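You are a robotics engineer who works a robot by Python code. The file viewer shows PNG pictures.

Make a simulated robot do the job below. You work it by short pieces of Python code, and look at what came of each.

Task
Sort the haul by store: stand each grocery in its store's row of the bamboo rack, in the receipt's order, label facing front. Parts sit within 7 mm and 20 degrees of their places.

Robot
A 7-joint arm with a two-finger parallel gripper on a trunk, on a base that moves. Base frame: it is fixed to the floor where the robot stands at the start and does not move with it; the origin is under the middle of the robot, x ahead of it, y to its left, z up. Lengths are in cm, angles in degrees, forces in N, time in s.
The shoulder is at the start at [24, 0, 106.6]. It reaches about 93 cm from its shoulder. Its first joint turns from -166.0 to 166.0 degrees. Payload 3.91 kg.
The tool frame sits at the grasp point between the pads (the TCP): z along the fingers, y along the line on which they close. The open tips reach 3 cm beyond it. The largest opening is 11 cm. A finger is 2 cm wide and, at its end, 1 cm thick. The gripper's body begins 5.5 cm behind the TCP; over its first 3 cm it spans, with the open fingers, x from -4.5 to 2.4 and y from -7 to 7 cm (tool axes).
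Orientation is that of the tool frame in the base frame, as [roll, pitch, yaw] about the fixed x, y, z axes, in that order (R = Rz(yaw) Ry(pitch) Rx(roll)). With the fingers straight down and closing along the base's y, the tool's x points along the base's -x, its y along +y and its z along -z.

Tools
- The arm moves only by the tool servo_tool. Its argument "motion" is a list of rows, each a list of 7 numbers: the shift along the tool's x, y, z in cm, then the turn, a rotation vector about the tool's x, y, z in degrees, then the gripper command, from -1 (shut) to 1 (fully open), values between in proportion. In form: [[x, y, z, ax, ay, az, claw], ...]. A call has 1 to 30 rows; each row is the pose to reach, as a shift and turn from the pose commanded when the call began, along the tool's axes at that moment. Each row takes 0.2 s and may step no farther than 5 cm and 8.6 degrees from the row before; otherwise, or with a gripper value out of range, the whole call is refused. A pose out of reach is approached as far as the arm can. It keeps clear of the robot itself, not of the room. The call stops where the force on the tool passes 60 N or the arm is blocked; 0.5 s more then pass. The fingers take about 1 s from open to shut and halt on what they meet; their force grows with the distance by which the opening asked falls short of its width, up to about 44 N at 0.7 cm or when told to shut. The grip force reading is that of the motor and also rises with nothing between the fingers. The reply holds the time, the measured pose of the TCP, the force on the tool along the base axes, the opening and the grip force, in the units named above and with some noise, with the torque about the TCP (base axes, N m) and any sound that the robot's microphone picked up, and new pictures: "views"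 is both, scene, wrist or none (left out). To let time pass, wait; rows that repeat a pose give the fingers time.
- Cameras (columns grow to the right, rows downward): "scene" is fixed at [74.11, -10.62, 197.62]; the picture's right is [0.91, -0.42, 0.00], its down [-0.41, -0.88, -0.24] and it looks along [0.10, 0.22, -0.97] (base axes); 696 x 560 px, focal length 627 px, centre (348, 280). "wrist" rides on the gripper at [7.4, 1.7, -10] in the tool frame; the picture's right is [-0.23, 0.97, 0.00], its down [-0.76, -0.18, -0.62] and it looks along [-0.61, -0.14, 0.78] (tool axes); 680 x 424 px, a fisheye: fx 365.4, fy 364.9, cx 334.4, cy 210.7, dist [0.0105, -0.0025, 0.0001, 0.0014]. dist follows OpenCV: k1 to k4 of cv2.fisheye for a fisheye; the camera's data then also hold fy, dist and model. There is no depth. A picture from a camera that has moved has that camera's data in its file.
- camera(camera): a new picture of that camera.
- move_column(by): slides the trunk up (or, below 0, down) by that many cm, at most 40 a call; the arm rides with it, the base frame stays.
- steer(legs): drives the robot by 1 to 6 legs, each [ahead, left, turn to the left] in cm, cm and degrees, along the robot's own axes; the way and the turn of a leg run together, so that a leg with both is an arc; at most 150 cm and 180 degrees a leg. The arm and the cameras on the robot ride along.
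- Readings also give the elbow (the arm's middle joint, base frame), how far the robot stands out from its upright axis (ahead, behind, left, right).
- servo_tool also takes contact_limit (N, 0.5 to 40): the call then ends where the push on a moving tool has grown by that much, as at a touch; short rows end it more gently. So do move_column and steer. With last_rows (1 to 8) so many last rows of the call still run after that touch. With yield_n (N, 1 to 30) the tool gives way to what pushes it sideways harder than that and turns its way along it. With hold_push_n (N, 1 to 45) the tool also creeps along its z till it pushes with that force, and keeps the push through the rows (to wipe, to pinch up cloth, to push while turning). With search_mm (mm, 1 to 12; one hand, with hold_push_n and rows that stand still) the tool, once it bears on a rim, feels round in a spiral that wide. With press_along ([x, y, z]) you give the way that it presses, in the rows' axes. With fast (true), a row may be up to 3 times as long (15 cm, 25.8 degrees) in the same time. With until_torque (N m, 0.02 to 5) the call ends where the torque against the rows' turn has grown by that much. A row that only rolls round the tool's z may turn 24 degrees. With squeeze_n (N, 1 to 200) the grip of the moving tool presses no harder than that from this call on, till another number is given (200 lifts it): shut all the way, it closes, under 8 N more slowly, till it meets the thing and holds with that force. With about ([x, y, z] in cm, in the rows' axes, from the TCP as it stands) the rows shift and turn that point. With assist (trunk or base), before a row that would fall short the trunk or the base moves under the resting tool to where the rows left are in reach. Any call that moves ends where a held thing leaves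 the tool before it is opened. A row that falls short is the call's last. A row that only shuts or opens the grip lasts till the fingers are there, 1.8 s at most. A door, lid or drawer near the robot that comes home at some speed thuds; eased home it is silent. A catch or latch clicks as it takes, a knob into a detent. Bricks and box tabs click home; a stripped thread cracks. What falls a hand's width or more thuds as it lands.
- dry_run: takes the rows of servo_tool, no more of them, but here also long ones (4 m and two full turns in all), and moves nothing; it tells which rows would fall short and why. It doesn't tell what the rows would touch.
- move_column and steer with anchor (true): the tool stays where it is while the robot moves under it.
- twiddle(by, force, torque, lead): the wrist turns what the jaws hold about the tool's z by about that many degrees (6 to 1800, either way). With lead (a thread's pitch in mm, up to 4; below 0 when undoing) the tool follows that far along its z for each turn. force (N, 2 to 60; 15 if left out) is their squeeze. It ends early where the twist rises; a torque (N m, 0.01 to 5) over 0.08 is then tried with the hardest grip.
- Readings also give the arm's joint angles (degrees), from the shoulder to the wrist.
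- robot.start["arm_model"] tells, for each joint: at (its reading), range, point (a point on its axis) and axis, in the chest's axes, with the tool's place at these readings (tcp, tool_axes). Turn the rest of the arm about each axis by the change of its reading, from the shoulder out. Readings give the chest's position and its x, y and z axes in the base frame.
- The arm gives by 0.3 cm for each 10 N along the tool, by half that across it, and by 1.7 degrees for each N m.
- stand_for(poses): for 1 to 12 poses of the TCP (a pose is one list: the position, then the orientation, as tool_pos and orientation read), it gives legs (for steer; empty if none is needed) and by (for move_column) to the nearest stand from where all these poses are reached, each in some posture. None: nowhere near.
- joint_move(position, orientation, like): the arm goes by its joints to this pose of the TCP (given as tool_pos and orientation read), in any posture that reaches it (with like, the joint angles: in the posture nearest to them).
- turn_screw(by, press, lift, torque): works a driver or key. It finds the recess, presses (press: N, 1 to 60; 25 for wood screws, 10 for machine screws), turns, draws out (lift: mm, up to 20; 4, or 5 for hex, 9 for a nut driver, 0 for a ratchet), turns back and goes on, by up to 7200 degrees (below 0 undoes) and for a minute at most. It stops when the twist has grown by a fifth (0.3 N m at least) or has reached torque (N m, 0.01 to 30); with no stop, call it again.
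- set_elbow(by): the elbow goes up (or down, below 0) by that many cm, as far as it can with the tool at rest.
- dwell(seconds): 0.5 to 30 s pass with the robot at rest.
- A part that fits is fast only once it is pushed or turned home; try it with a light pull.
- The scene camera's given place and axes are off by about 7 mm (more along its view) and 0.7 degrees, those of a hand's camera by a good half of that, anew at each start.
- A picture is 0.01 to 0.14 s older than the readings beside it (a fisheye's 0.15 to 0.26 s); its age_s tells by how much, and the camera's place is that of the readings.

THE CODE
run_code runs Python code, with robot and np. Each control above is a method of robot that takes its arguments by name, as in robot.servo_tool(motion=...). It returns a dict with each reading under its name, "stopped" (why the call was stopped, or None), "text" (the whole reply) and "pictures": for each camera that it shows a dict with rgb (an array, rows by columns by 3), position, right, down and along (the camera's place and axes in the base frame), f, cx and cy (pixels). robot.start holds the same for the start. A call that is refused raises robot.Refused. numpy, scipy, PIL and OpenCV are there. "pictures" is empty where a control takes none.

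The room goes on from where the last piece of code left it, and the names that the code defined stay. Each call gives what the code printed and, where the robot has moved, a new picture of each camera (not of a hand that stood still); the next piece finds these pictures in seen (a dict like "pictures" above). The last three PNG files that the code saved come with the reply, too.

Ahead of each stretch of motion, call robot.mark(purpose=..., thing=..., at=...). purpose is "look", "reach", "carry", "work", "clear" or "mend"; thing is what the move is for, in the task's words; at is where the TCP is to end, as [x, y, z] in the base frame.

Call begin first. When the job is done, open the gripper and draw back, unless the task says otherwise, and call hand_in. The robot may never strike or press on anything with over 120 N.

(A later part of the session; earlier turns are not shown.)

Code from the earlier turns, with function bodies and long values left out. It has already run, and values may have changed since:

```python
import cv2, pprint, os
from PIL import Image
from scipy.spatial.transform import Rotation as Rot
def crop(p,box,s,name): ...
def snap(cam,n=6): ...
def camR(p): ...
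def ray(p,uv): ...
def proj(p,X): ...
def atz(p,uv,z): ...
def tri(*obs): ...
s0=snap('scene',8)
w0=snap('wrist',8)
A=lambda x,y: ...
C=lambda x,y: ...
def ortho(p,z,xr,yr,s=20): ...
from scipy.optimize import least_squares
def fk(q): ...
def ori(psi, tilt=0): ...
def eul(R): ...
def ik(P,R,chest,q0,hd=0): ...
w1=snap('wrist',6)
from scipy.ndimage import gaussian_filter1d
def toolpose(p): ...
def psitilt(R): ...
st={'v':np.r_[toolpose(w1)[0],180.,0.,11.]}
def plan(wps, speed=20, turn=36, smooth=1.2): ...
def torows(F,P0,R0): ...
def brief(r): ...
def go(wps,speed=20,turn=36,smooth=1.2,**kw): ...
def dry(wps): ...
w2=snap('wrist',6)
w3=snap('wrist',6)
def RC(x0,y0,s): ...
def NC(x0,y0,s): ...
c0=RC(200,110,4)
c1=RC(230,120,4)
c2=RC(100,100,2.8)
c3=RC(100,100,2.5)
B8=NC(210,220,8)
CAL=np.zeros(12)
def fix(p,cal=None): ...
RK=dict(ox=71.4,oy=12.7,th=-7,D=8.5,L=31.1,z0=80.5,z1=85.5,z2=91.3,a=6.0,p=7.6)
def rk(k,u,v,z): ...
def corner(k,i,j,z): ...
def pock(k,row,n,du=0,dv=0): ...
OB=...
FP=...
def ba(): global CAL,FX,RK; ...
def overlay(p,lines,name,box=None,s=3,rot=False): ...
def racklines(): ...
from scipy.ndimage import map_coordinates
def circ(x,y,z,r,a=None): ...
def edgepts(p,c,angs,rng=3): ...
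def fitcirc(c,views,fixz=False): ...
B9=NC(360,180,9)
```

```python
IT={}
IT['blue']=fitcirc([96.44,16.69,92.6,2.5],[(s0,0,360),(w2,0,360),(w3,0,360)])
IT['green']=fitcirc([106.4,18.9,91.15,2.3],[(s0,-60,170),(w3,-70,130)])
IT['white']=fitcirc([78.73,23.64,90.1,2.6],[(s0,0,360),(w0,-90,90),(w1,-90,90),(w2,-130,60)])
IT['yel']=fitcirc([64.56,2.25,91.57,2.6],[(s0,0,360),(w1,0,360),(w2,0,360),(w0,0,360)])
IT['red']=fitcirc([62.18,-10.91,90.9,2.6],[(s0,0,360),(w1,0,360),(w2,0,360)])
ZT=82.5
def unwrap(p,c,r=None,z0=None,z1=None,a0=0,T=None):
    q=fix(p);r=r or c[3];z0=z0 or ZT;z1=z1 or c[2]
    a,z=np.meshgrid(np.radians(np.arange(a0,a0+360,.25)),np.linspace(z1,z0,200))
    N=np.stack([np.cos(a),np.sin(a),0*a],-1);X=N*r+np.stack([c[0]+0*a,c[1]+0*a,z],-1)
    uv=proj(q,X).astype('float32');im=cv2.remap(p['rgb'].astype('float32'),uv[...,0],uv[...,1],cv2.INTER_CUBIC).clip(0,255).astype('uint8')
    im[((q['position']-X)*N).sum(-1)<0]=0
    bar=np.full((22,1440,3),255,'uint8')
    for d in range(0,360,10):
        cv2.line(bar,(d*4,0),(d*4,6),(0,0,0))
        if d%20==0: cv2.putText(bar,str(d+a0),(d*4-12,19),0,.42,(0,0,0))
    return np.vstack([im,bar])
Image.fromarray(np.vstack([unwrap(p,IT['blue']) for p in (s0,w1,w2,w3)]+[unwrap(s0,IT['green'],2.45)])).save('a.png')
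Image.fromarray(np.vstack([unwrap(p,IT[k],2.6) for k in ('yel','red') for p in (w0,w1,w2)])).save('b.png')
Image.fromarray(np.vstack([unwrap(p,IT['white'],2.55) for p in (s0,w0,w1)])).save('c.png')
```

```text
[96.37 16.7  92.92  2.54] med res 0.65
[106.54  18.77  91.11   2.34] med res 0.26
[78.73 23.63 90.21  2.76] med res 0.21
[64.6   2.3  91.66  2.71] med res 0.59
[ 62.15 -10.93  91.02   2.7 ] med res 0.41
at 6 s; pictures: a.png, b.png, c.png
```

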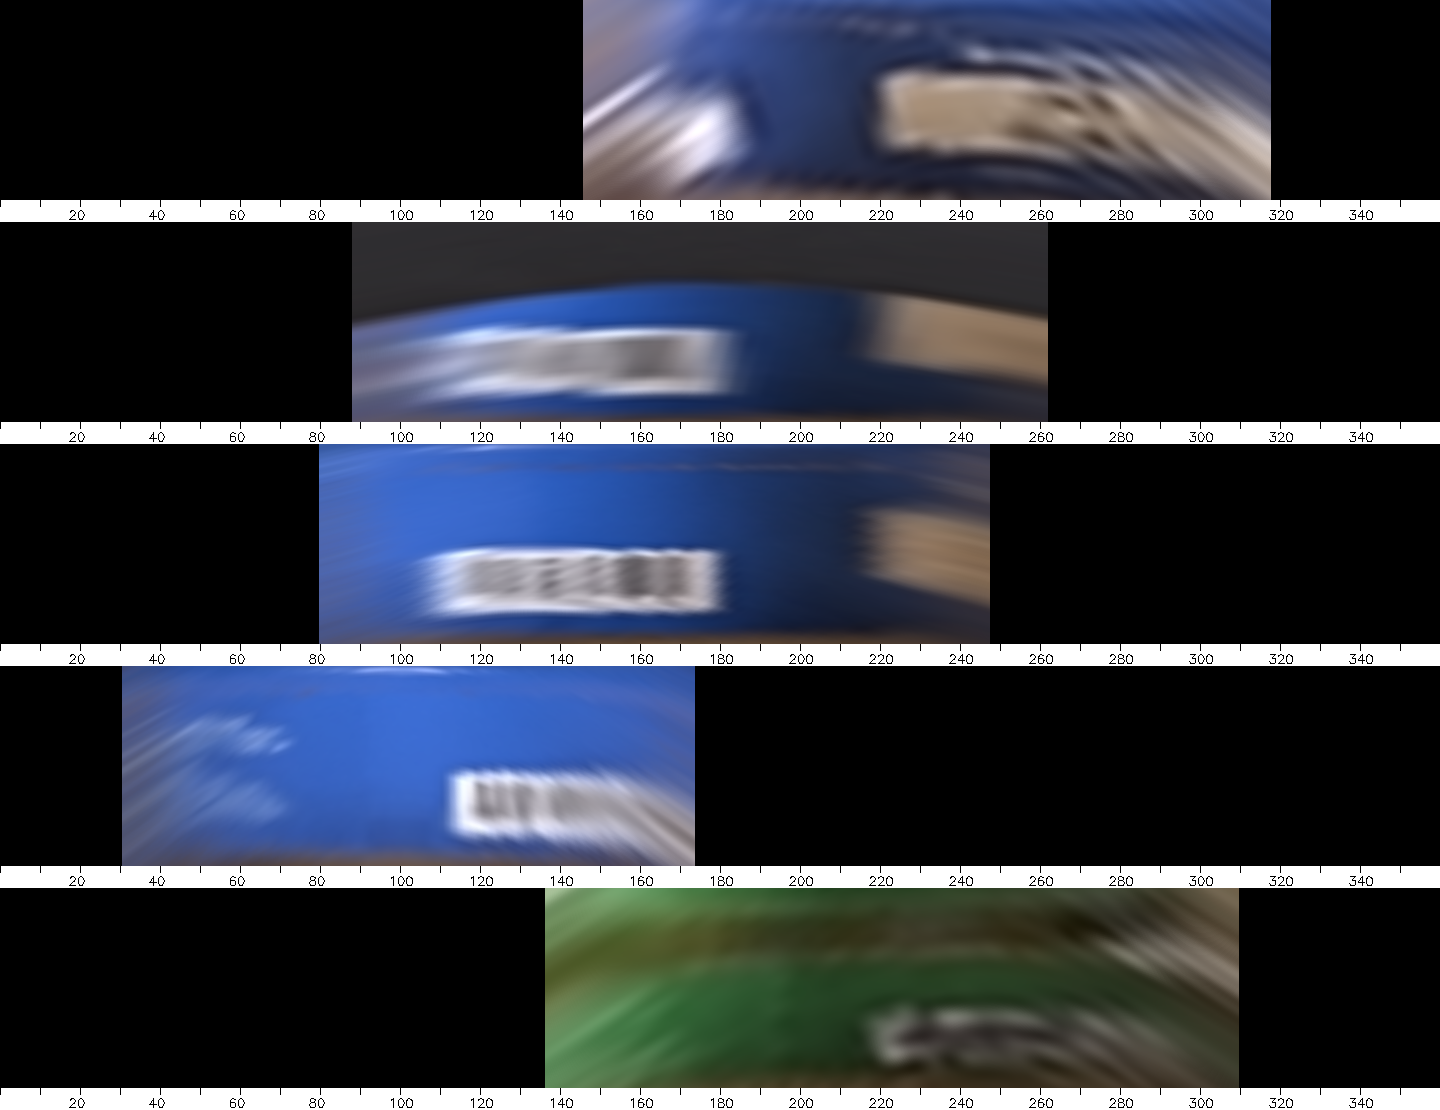

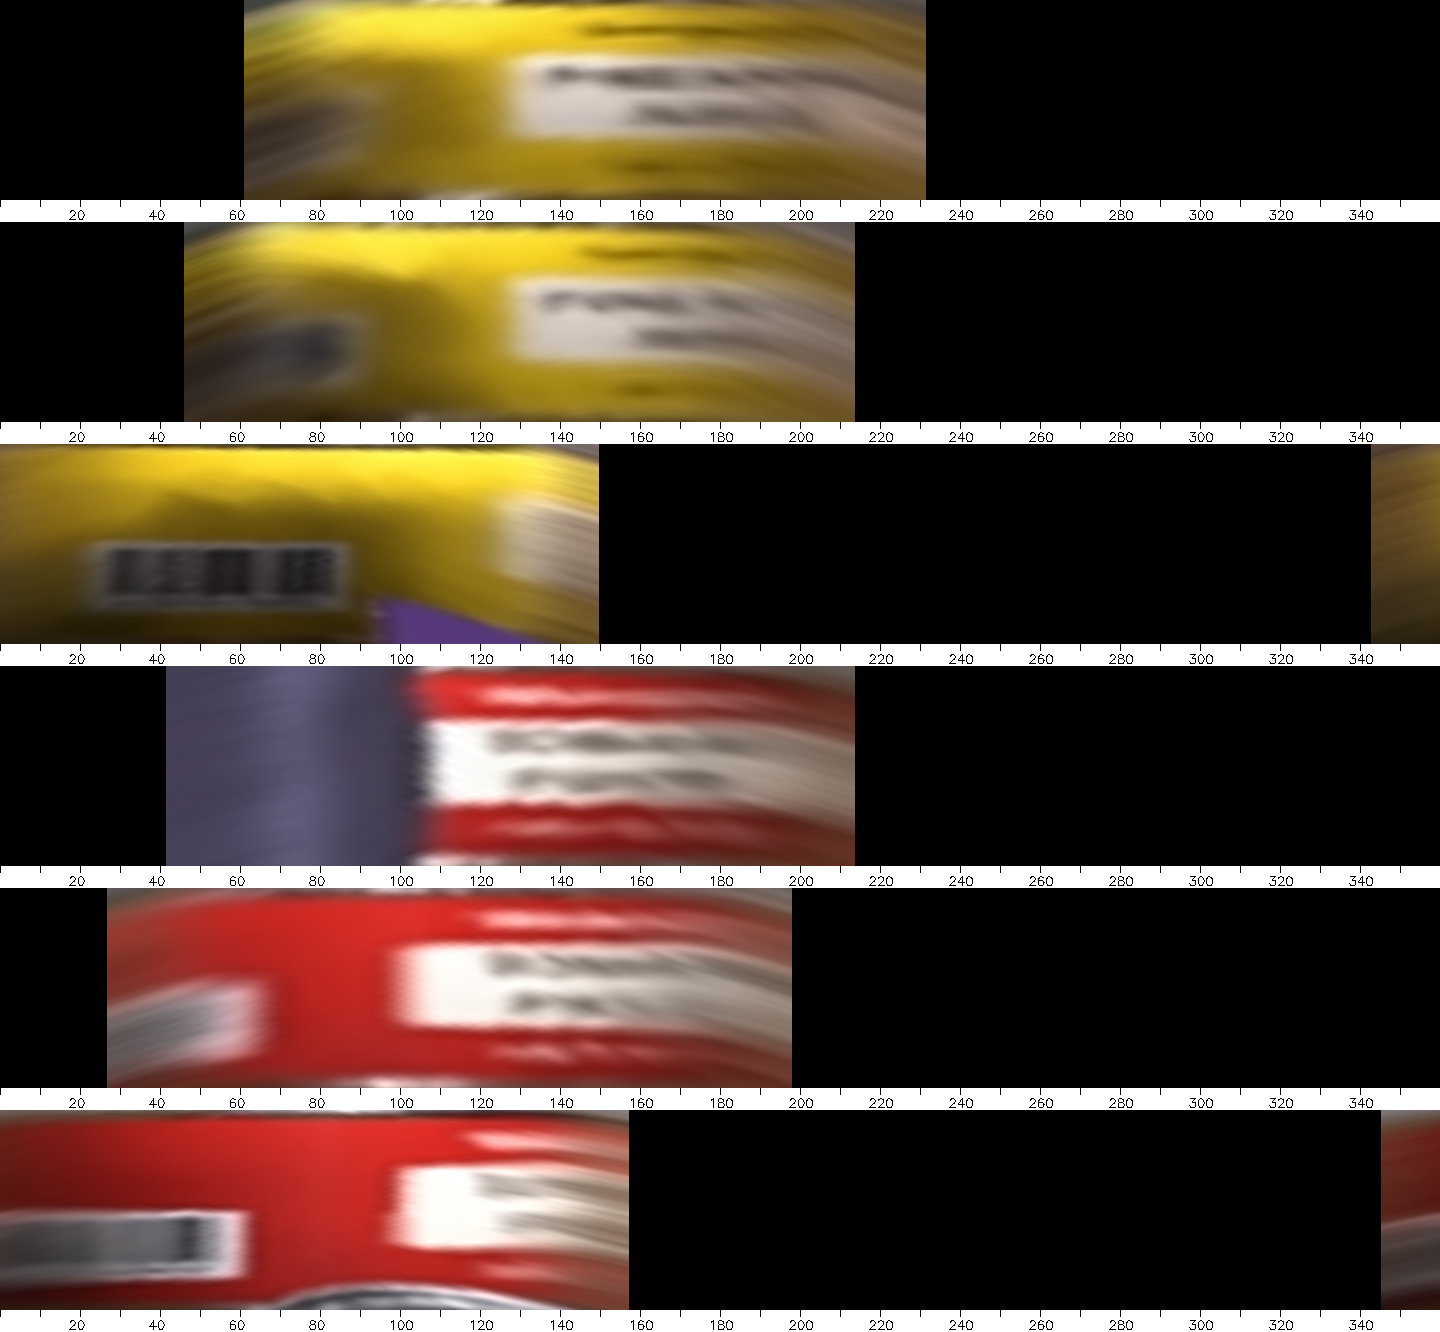

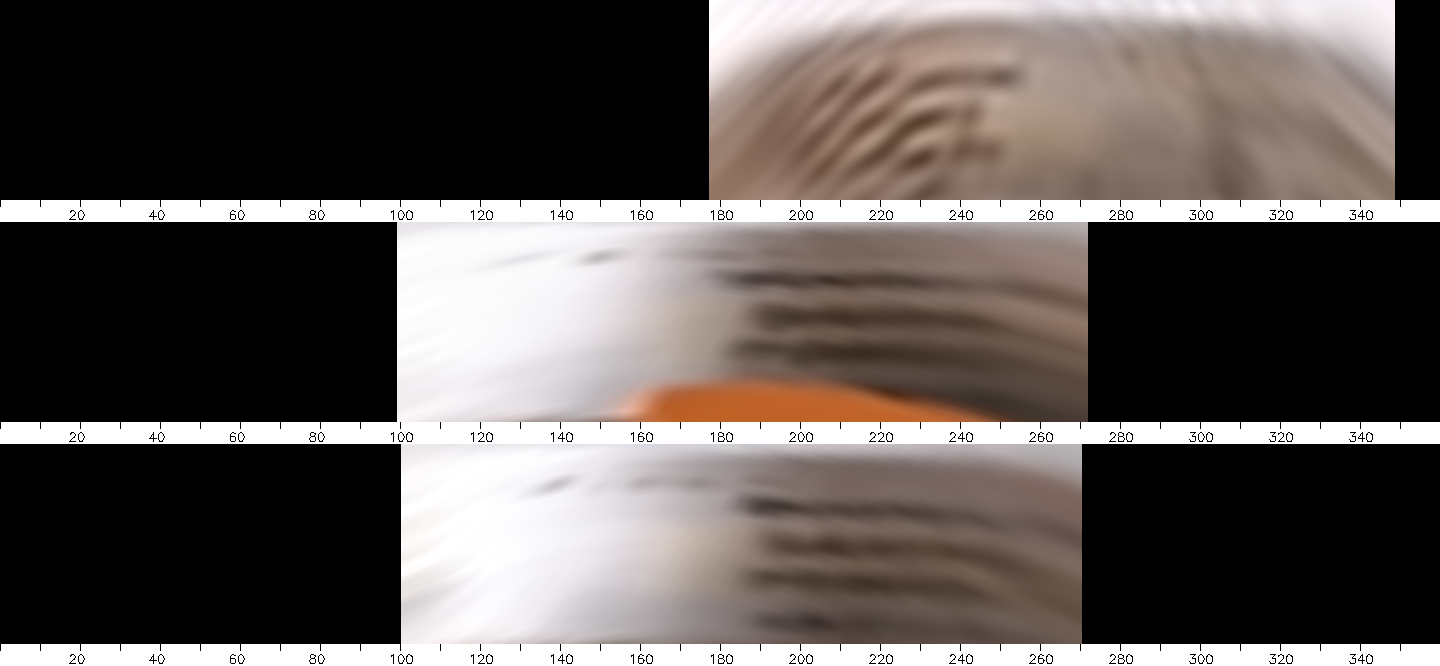

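```python
def grip(w,n=1,**kw):
    r=robot.servo_tool(motion=[[0,0,0,0,0,0,float(w/5.5-1)]]*n,views='wrist',**kw);st['v'][5]=w;brief(r)
    P,R=toolpose(r['pictures']['wrist']);print('cam-derived',P,np.round(psitilt(R),2));return r
robot.mark(purpose='reach',thing='sea salt',at=[96.4,16.7,91])
r=go([[96.36,16.65,97,112,0,8],[96.36,16.65,90.8,112,0,8]],speed=10)
r=grip(0,squeeze_n=25)
w4=snap('wrist',4)
overlay(w4,[circ(*IT['blue']),circ(*IT['blue'][:2],ZT,2.54),circ(*IT['green'])],'a.png',s=2)
```

```text
{'t': 7.3, 'stopped': None, 'tool_pos': [96.38, 16.73, 90.89], 'orientation': [179.8, 0.0, 112.1], 'contact_force': [-0.2, 0.7, -0.5], 'torque': [0.0, 0.0, 0.02], 'grip_width': 7.92, 'grip_force': 0.0, 'joint angles': [19.5, 97.0, -92.7, 67.3, -82.5, 90.1, -64.4], 'elbow': [69.59, -7.4, 110.71]}
  >> joints allow a turn about the tool's z of: [240.0, -100.0]
cam-derived [96.41 16.82 90.91] [112.04  -0.04] rot err [ 0.11 -0.18  0.04]
{'t': 10.4, 'stopped': None, 'tool_pos': [96.3, 16.87, 90.93], 'orientation': [179.8, 0.0, 112.1], 'contact_force': [-0.8, -0.3, 0.1], 'torque': [0.0, -0.03, 0.0], 'grip_width': 0.0, 'grip_force': 0.1, 'joint angles': [19.6, 97.0, -92.7, 67.4, -82.5, 90.0, -64.2], 'elbow': [69.74, -7.61, 110.87]}
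  >> mean force: [0.09, -0.15, -0.01]
  >> joints allow a turn about the tool's z of: [240.0, -100.0]
cam-derived [96.44 16.81 91.07] [111.88  -0.01]
at 10 s; pictures: scene, wrist, a.png
```

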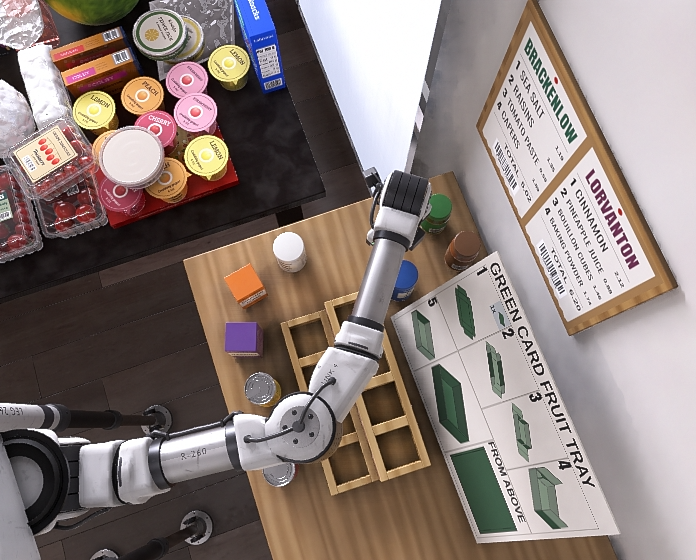

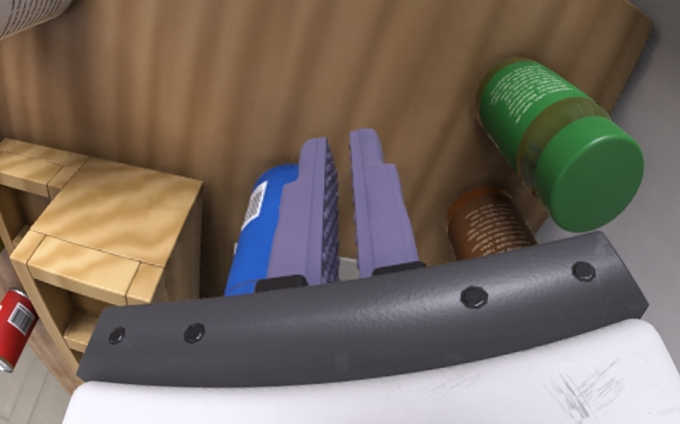

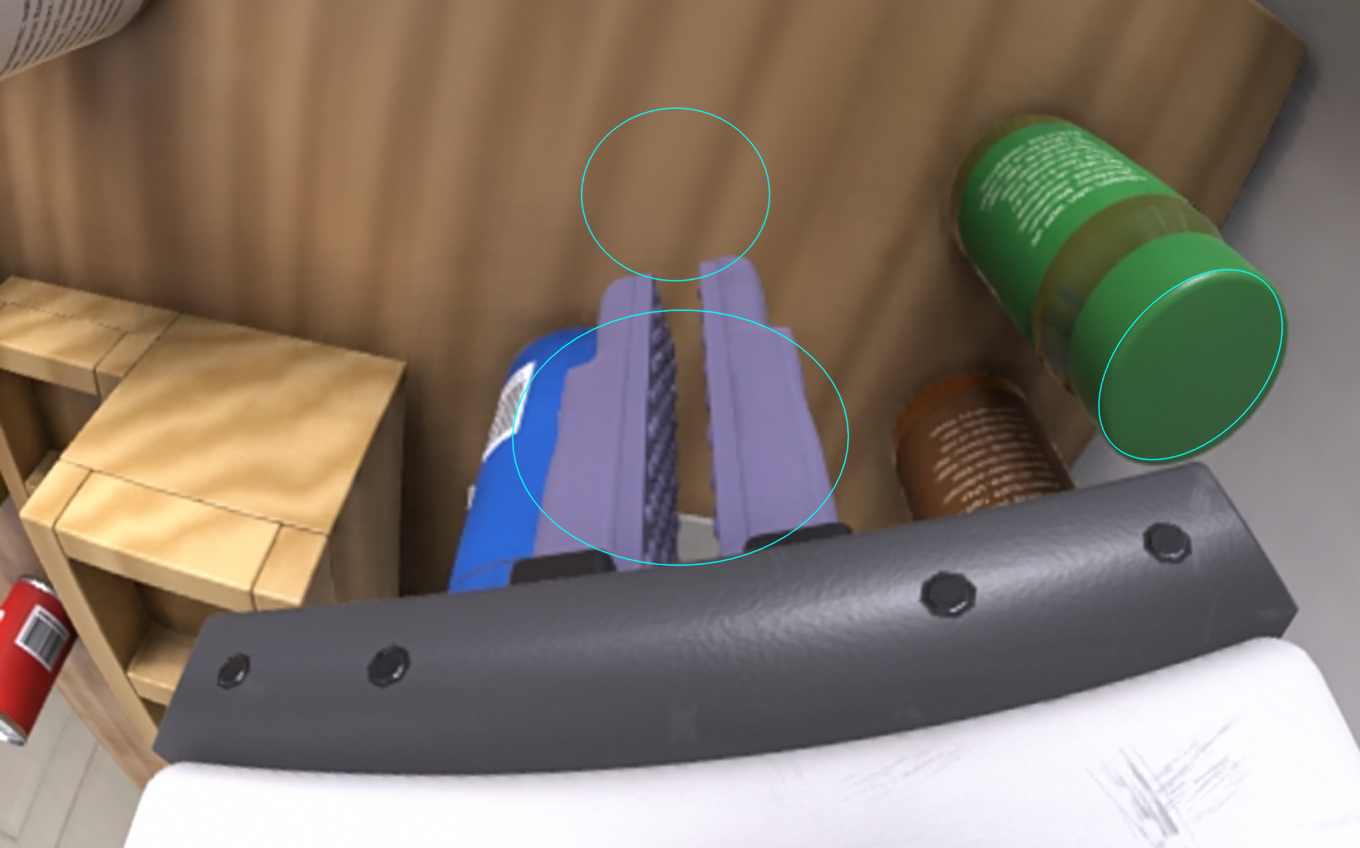

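```python
w5=snap('wrist',4);s5=snap('scene',6)
print(w5['age_s'],np.abs(w5['rgb']-w4['rgb']).mean())
crop(s5,(360,180,500,330),8,'a.png')
crop(w5,(210,110,450,310),5,'b.png')
d=np.abs(s5['rgb']-s0['rgb']*np.median(s5['rgb']/(s0['rgb']+1))).max(-1);Image.fromarray((d*4).clip(0,255).astype('uint8')).save('c.png')
```

```text
0.208 0.6648162920828709
at 10 s; pictures: a.png, b.png, c.png
```

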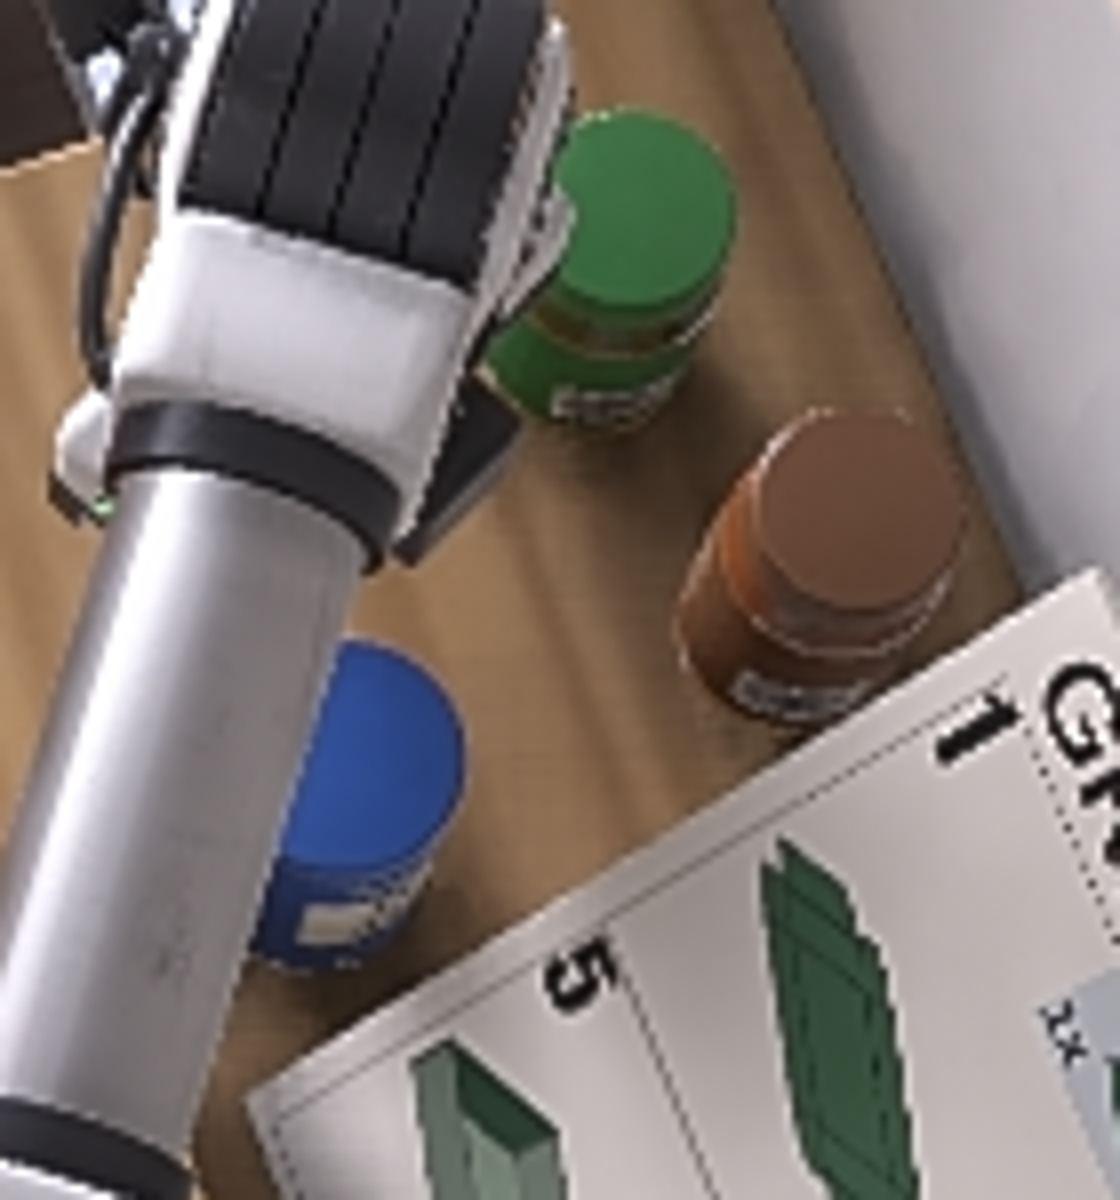

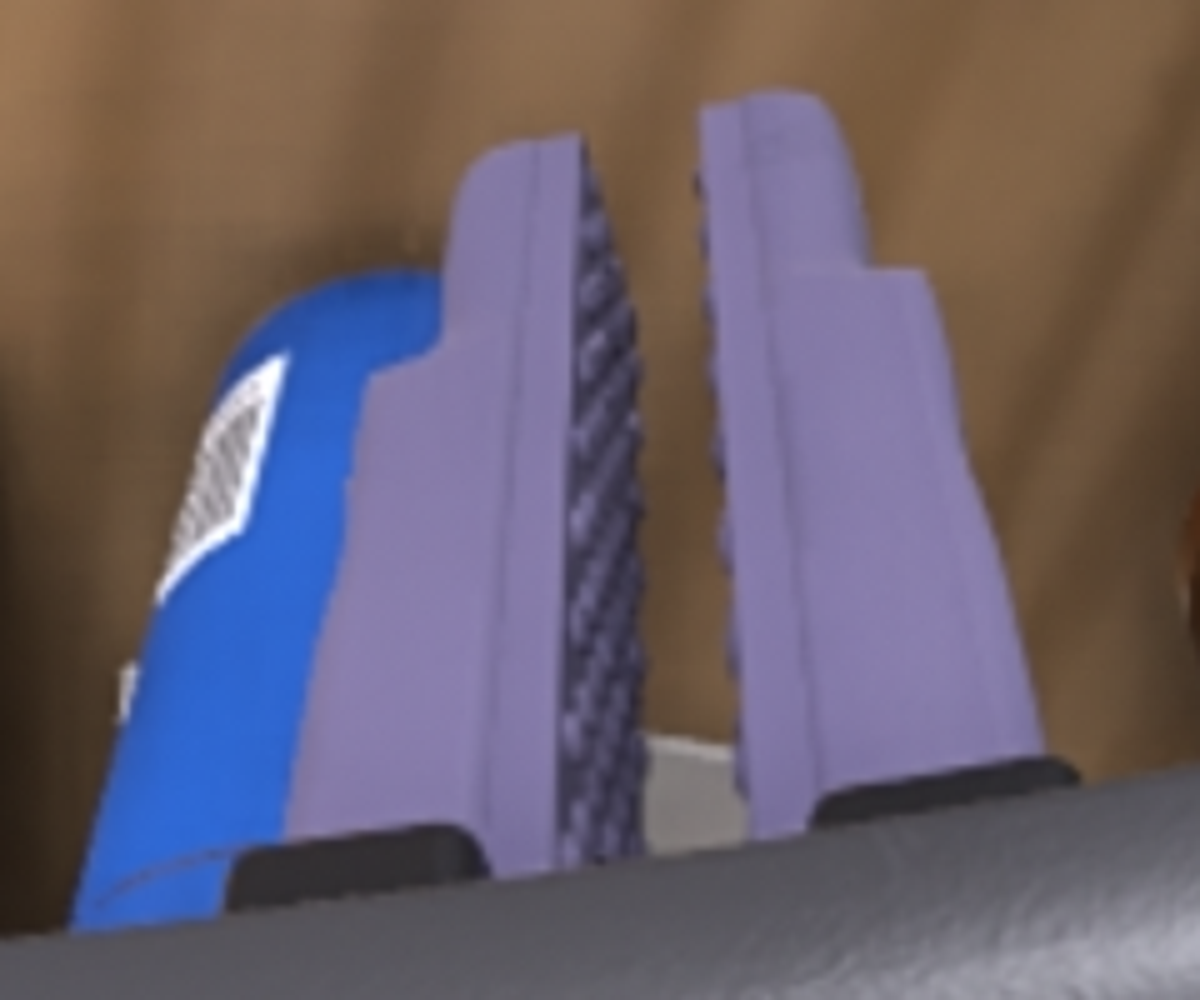

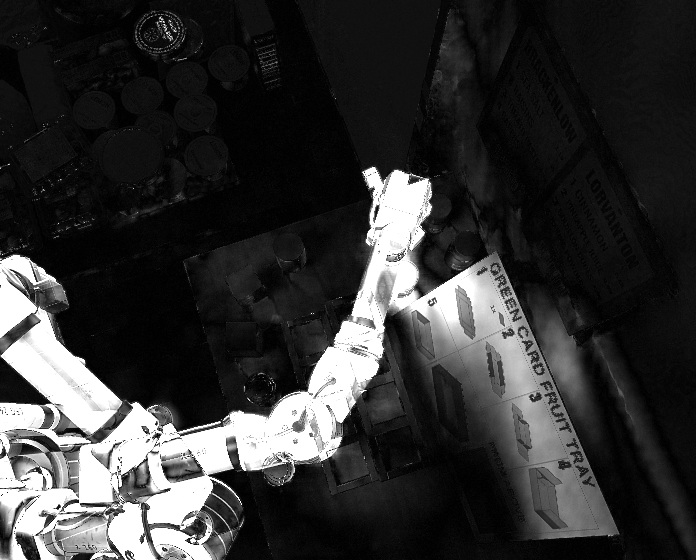

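```python
N5=NC(210,110,5)
P,R=toolpose(w5);q=fix(w5);tc=dict(q);tc['position']=R.T@(q['position']-P)
for k in ('right','down','along'): tc[k]=R.T@q[k]
def sh(dy): t=dict(tc);t['position']=tc['position']-[0,dy,0];return t
print('+y near tip',tri((sh(5.5),c2(289,600)),(sh(4.245),c3(333,525)),(sh(0),N5(700,106))))
print('-y near tip',tri((sh(-5.5),c2(1035,449)),(sh(-4.245),c3(862,417)),(sh(0),N5(582,133))))
print('both, open only',tri((sh(5.5),c2(289,600)),(sh(4.245),c3(333,525)),(sh(-5.5),c2(1035,449)),(sh(-4.245),c3(862,417))))
for x in (1,.5):
  print(x)
  for pt in [(700,106),(582,133),(835,110),(868,266),(928,272),(1045,755),(752,840),(555,870),(283,838),(368,378),(440,345),(1080,775)]:
    d=ray(tc,N5(*pt));print(pt,tc['position']+d*(x-tc['position'][0])/d[0])
g=atz(fix(s5),NC(360,180,8)(350,755),92.7);print(g)
b0=fitcirc([96.44,16.69,92.7,2.5],[(s0,-130,70)],True)
b1=fitcirc([*g,2.54],[(s5,-130,70)],True)
Image.fromarray(np.vstack([unwrap(s0,b0),unwrap(s5,b1),unwrap(w5,b1),unwrap(w5,IT['green'],2.6),unwrap(w5,[108.03,10.51,91,2.6])])).save('a.png')
overlay(w5,[circ(*b1),circ(*b1[:2],ZT,2.5),circ(*IT['green']),circ(*IT['green'][:2],ZT,2.6),circ(108.03,10.51,ZT,2.6)]+racklines(),'b.png',s=2)
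```

```text
+y near tip (array([0.19, 0.42, 3.86]), [0.04, 0.05, 0.02])
-y near tip (array([ 0.19, -0.59,  3.81]), [0.02, 0.02, 0.01])
both, open only (array([0.83, 0.05, 2.54]), [0.01, 0.02, 0.04, 0.04])
1
(700, 106) [1.   0.55 2.25]
(582, 133) [ 1.   -0.35  2.2 ]
(835, 110) [1.   1.53 1.77]
(868, 266) [ 1.    1.53 -0.4 ]
(928, 272) [ 1.    1.88 -0.59]
(1045, 755) [ 1.    1.9  -4.61]
(752, 840) [ 1.    0.56 -4.82]
(555, 870) [ 1.   -0.33 -4.83]
(283, 838) [ 1.   -1.69 -4.4 ]
(368, 378) [ 1.   -1.7  -0.58]
(440, 345) [ 1.   -1.23 -0.36]
(1080, 775) [ 1.    2.03 -4.76]
0.5
(700, 106) [0.5  0.48 3.26]
(582, 133) [ 0.5  -0.5   3.21]
(835, 110) [0.5  1.54 2.74]
(868, 266) [0.5  1.54 0.4 ]
(928, 272) [0.5  1.92 0.19]
(1045, 755) [ 0.5   1.93 -4.17]
(752, 840) [ 0.5   0.49 -4.39]
(555, 870) [ 0.5  -0.47 -4.4 ]
(283, 838) [ 0.5  -1.94 -3.94]
(368, 378) [ 0.5  -1.95  0.2 ]
(440, 345) [ 0.5  -1.45  0.44]
(1080, 775) [ 0.5   2.08 -4.33]
[94.84  9.79 92.7 ]
[96.63 16.58 92.7   2.5 ] med res 0.11
[94.85  9.8  92.7   2.52] med res 0.16
at 10 s; pictures: a.png, b.png
```

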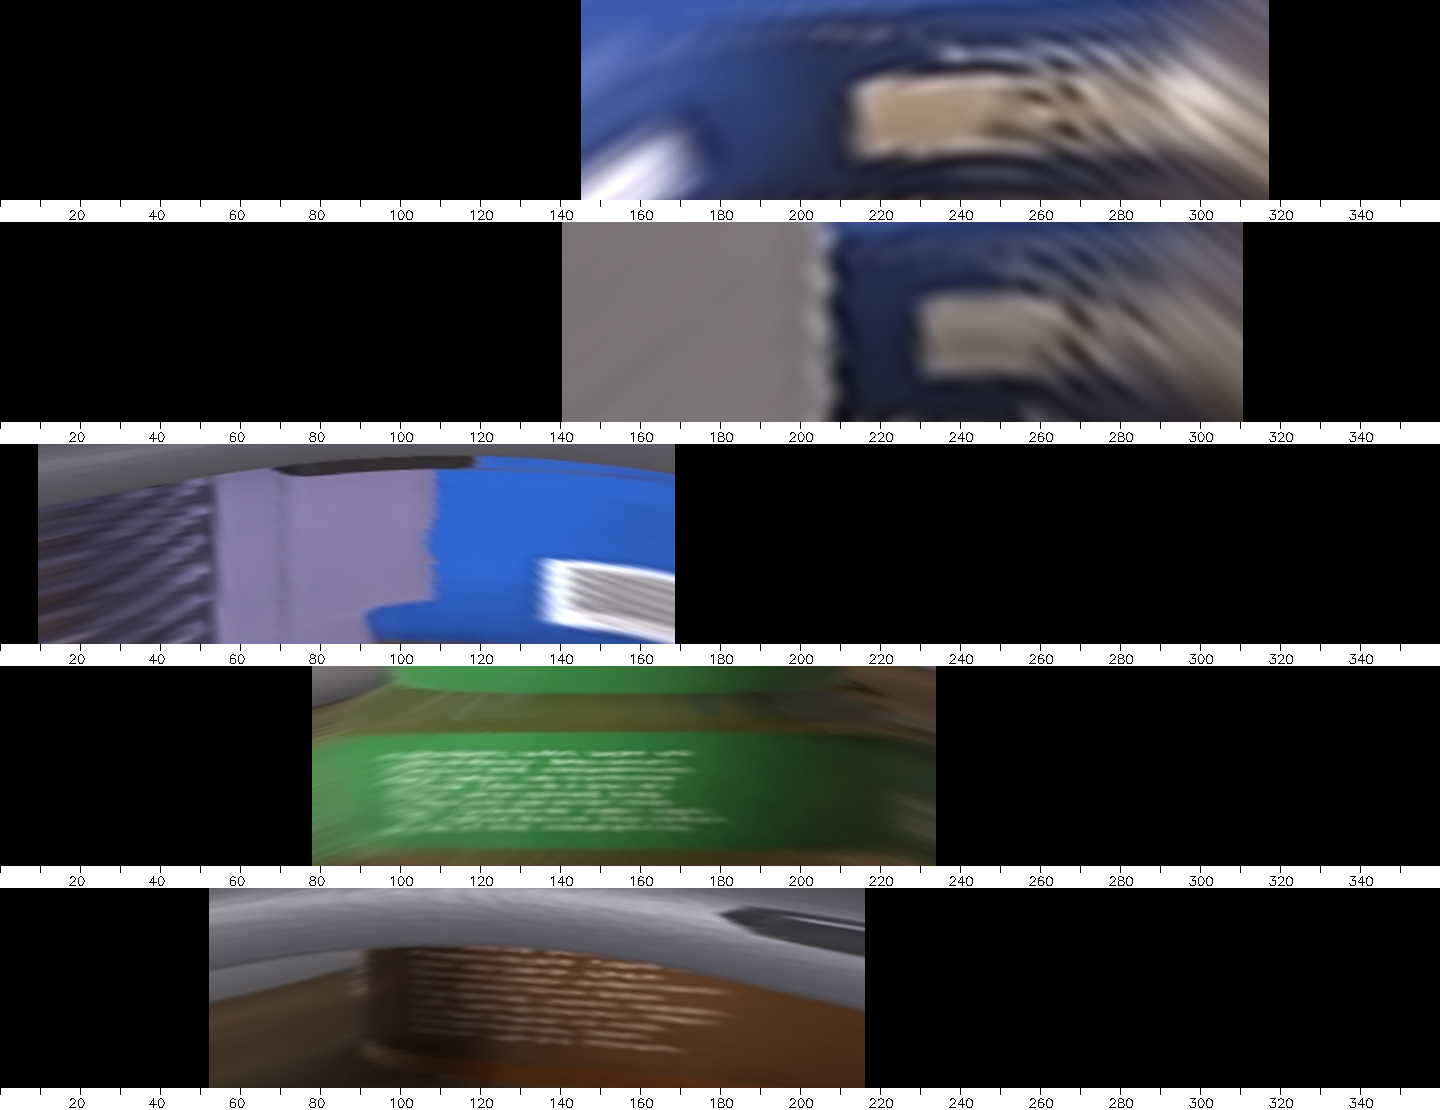

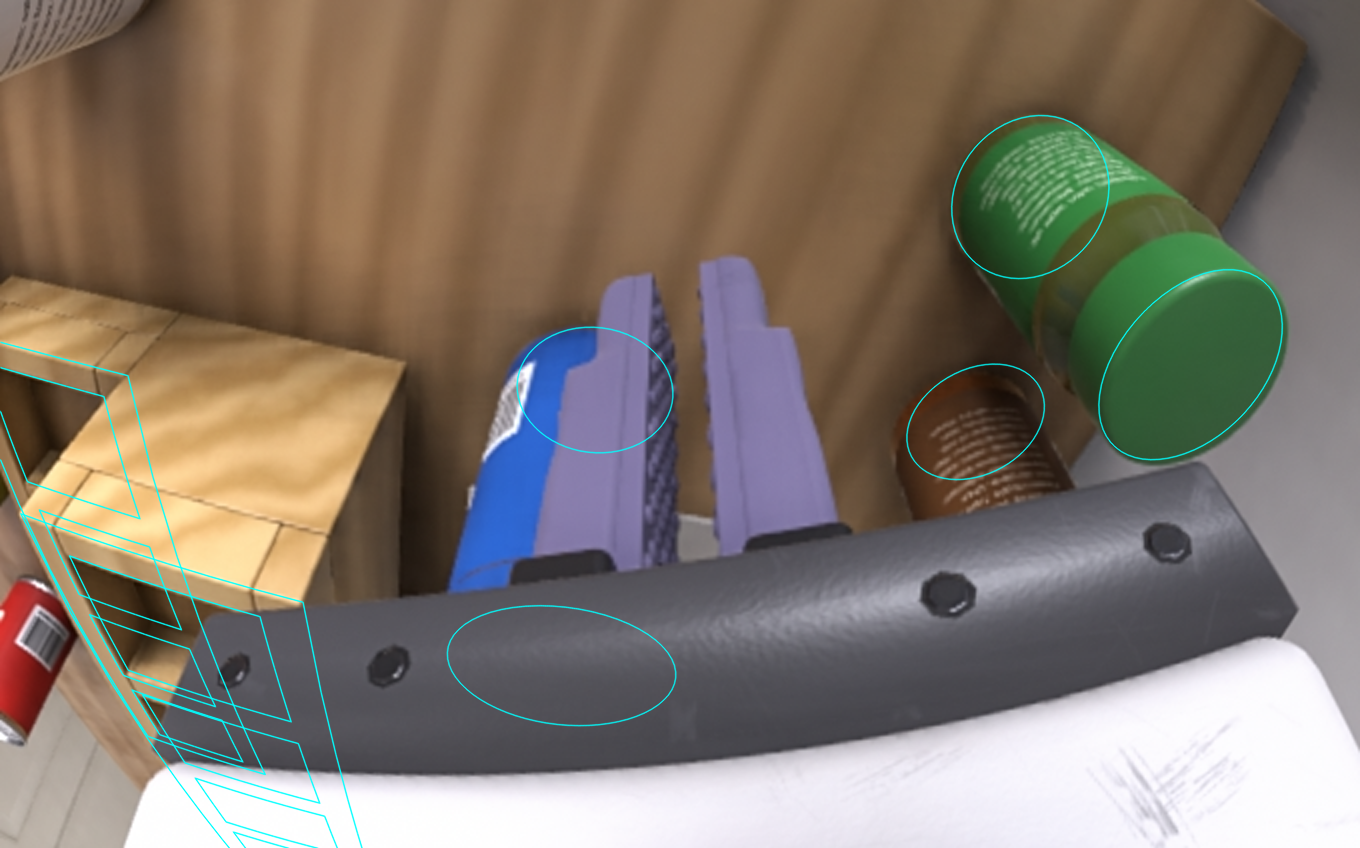

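```python
robot.mark(purpose='mend',thing='sea salt',at=[94.75,9.85,91])
r=go([[96.2,16.2,97,116,0,6],[94.7,9.75,98,125,0,7.6]],speed=12)
w6=snap('wrist',5)
b2=fitcirc([94.75,9.85,92.7,2.5],[(w6,0,360)],True)
print(fitcirc([96.44,16.69,92.7,2.5],[(w3,0,360)],True))
overlay(w6,[circ(*b2),circ(*b2[:2],ZT,2.5),circ(*IT['green']),circ(108.03,10.51,91,2.34)]+racklines(),'b.png',s=2.2)
```

```text
{'t': 12.5, 'stopped': None, 'tool_pos': [94.66, 9.74, 98.19], 'orientation': [179.9, 0.2, 125.0], 'contact_force': [0.4, 0.5, -1.0], 'torque': [-0.01, 0.04, -0.01], 'grip_width': 7.58, 'grip_force': 0.1, 'joint angles': [29.5, 102.3, -87.6, 73.8, -79.0, 95.6, -79.8], 'elbow': [66.46, -13.06, 114.36]}
  >> joints allow a turn about the tool's z of: [260.0, -90.0]
cam-derived [94.6   9.78 98.23] [124.91   0.29] rot err [-0.19 -0.23 -0.09]
[94.49  9.79 92.7   2.55] med res 0.52
[96.36 16.62 92.7   2.55] med res 0.42
[96.36 16.62 92.7   2.55]
at 12 s; pictures: scene, wrist, b.png
```

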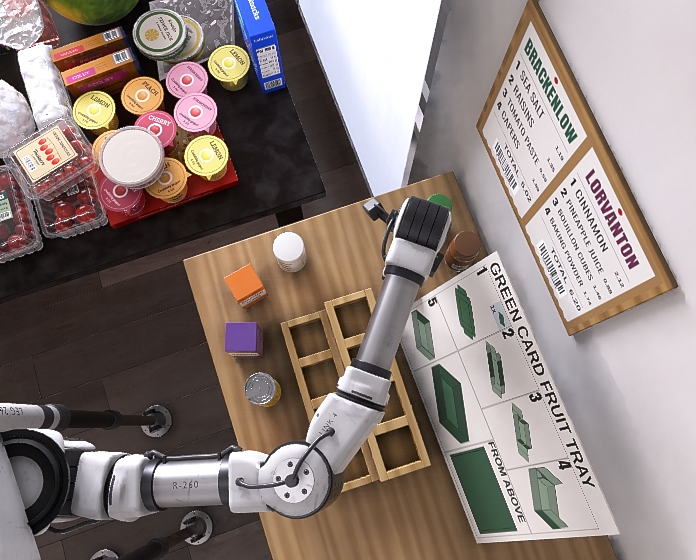

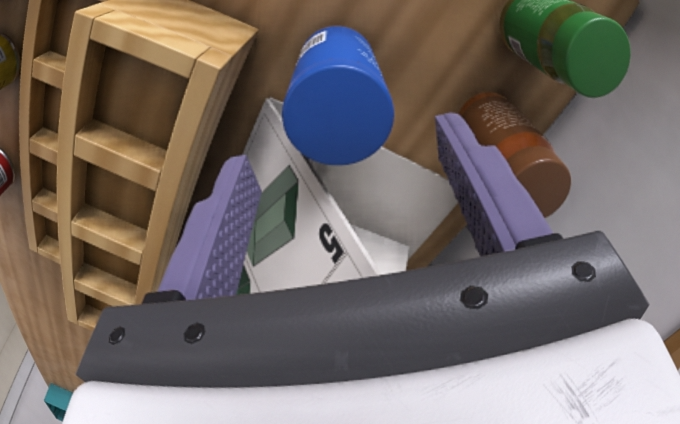

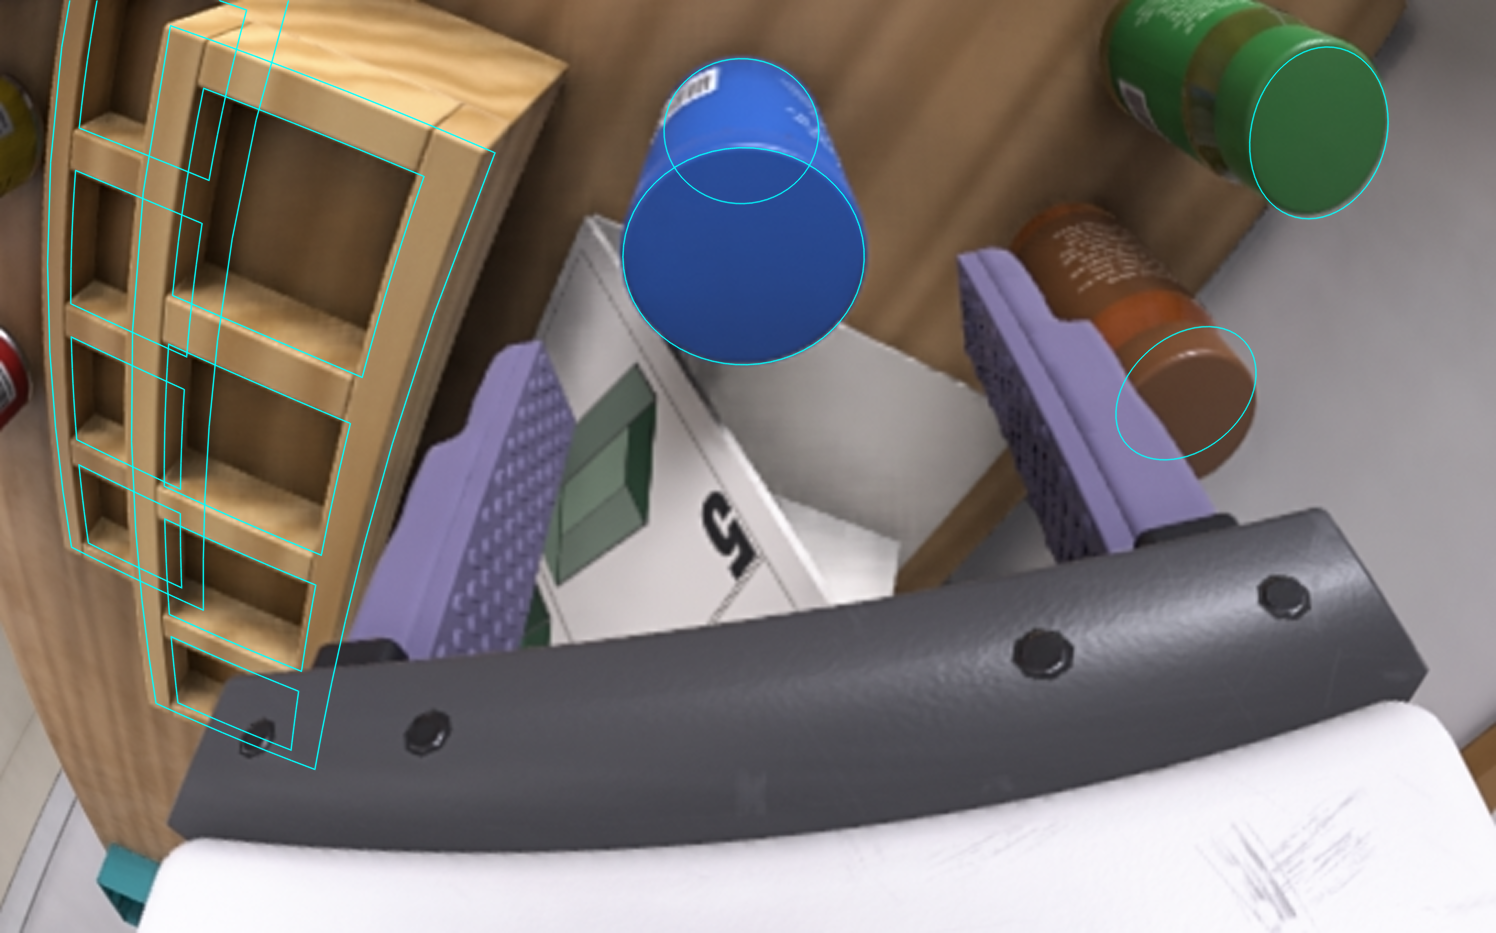

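```python
robot.mark(purpose='mend',thing='sea salt',at=[94.5,9.8,91.7])
r=go([[94.55,9.72,91.6,125,0,7.2]],speed=10)
w7=snap('wrist',3)
overlay(w7,[circ(*b2),circ(*b2[:2],ZT,2.5)]+racklines(),'b.png',s=1.8)
```

```text
{'t': 14.1, 'stopped': None, 'tool_pos': [94.62, 9.84, 91.7], 'orientation': [-180.0, 0.1, 125.0], 'contact_force': [0.1, 0.2, 0.2], 'torque': [-0.01, 0.03, -0.01], 'grip_width': 7.28, 'grip_force': 0.0, 'joint angles': [30.4, 97.6, -91.2, 76.8, -82.5, 90.6, -78.4], 'elbow': [67.28, -13.8, 111.29]}
  >> joints allow a turn about the tool's z of: [260.0, -90.0]
cam-derived [94.53  9.76 91.69] [124.81   0.18] rot err [-0.13 -0.12 -0.19]
at 14 s; pictures: scene, wrist, b.png
```

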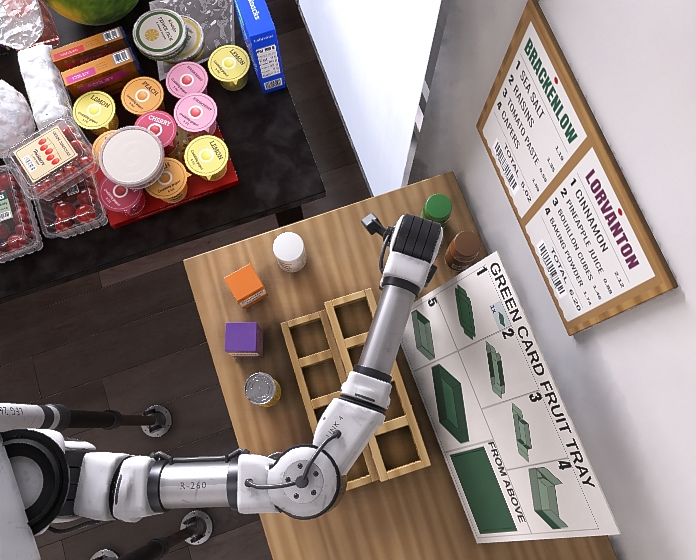

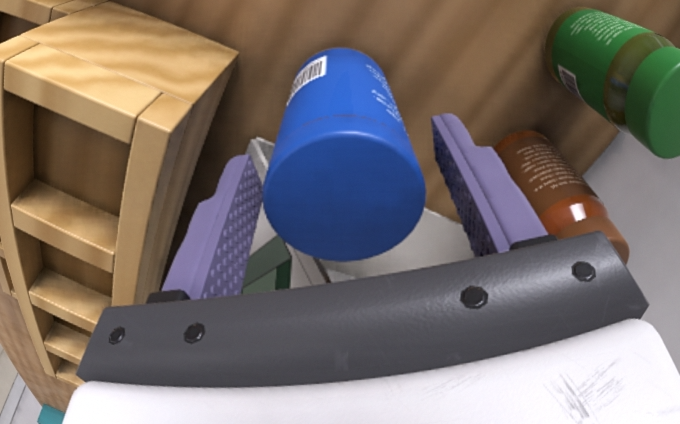

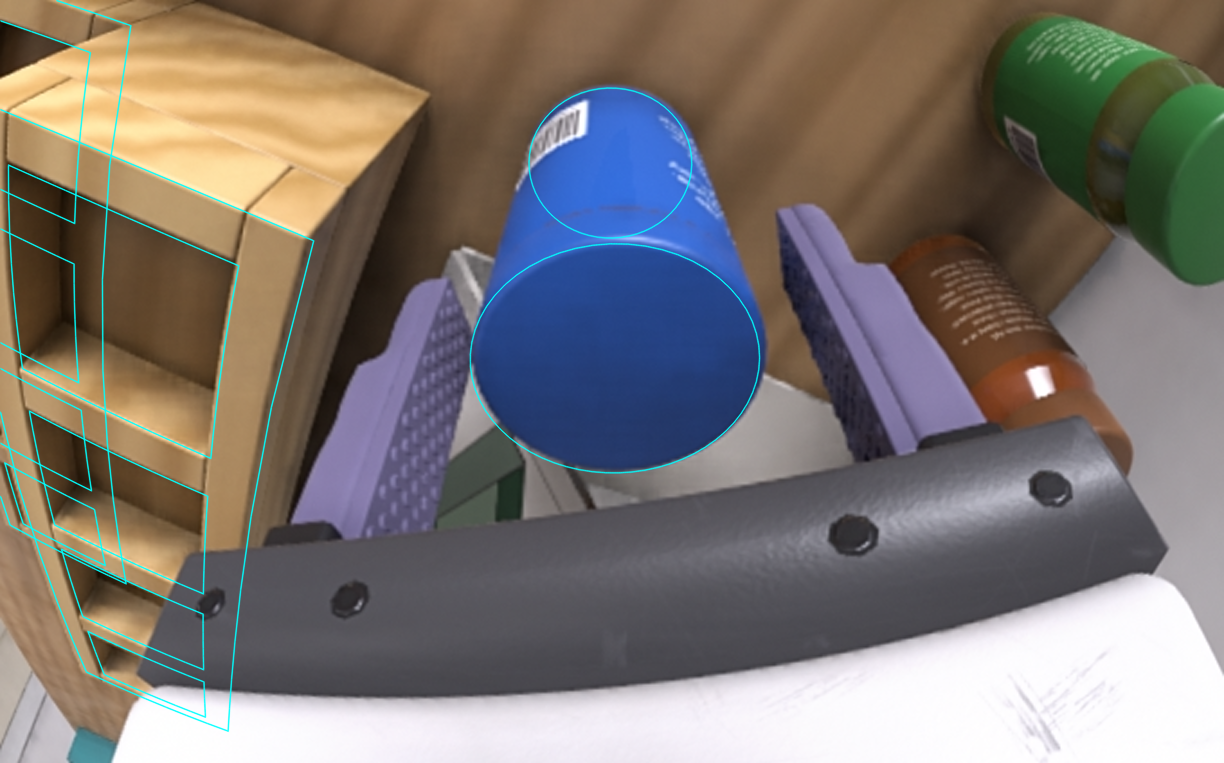

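```python
r=grip(0,squeeze_n=25)
w8=snap('wrist',4)
b3=fitcirc(b2,[(w8,0,360)],True)
Image.fromarray(np.vstack([unwrap(w8,b3)])).save('a.png')
overlay(w8,[circ(*b2),circ(*b2[:2],ZT,2.5)],'b.png',(180,30,520,300),s=4)
```

```text
{'t': 15.5, 'stopped': None, 'tool_pos': [94.64, 9.84, 91.69], 'orientation': [-180.0, 0.1, 125.0], 'contact_force': [1.4, 0.3, 0.3], 'torque': [0.02, 0.02, -0.02], 'grip_width': 5.25, 'grip_force': 26.0, 'joint angles': [30.3, 97.6, -91.2, 76.7, -82.5, 90.6, -78.5], 'elbow': [67.28, -13.8, 111.29]}
  >> mean force: [0.27, -0.05, 0.18]
  >> joints allow a turn about the tool's z of: [260.0, -90.0]
cam-derived [94.54  9.77 91.68] [124.81   0.17]
[94.52  9.84 92.7   2.55] med res 0.51
at 16 s; pictures: scene, wrist, a.png, b.png
```

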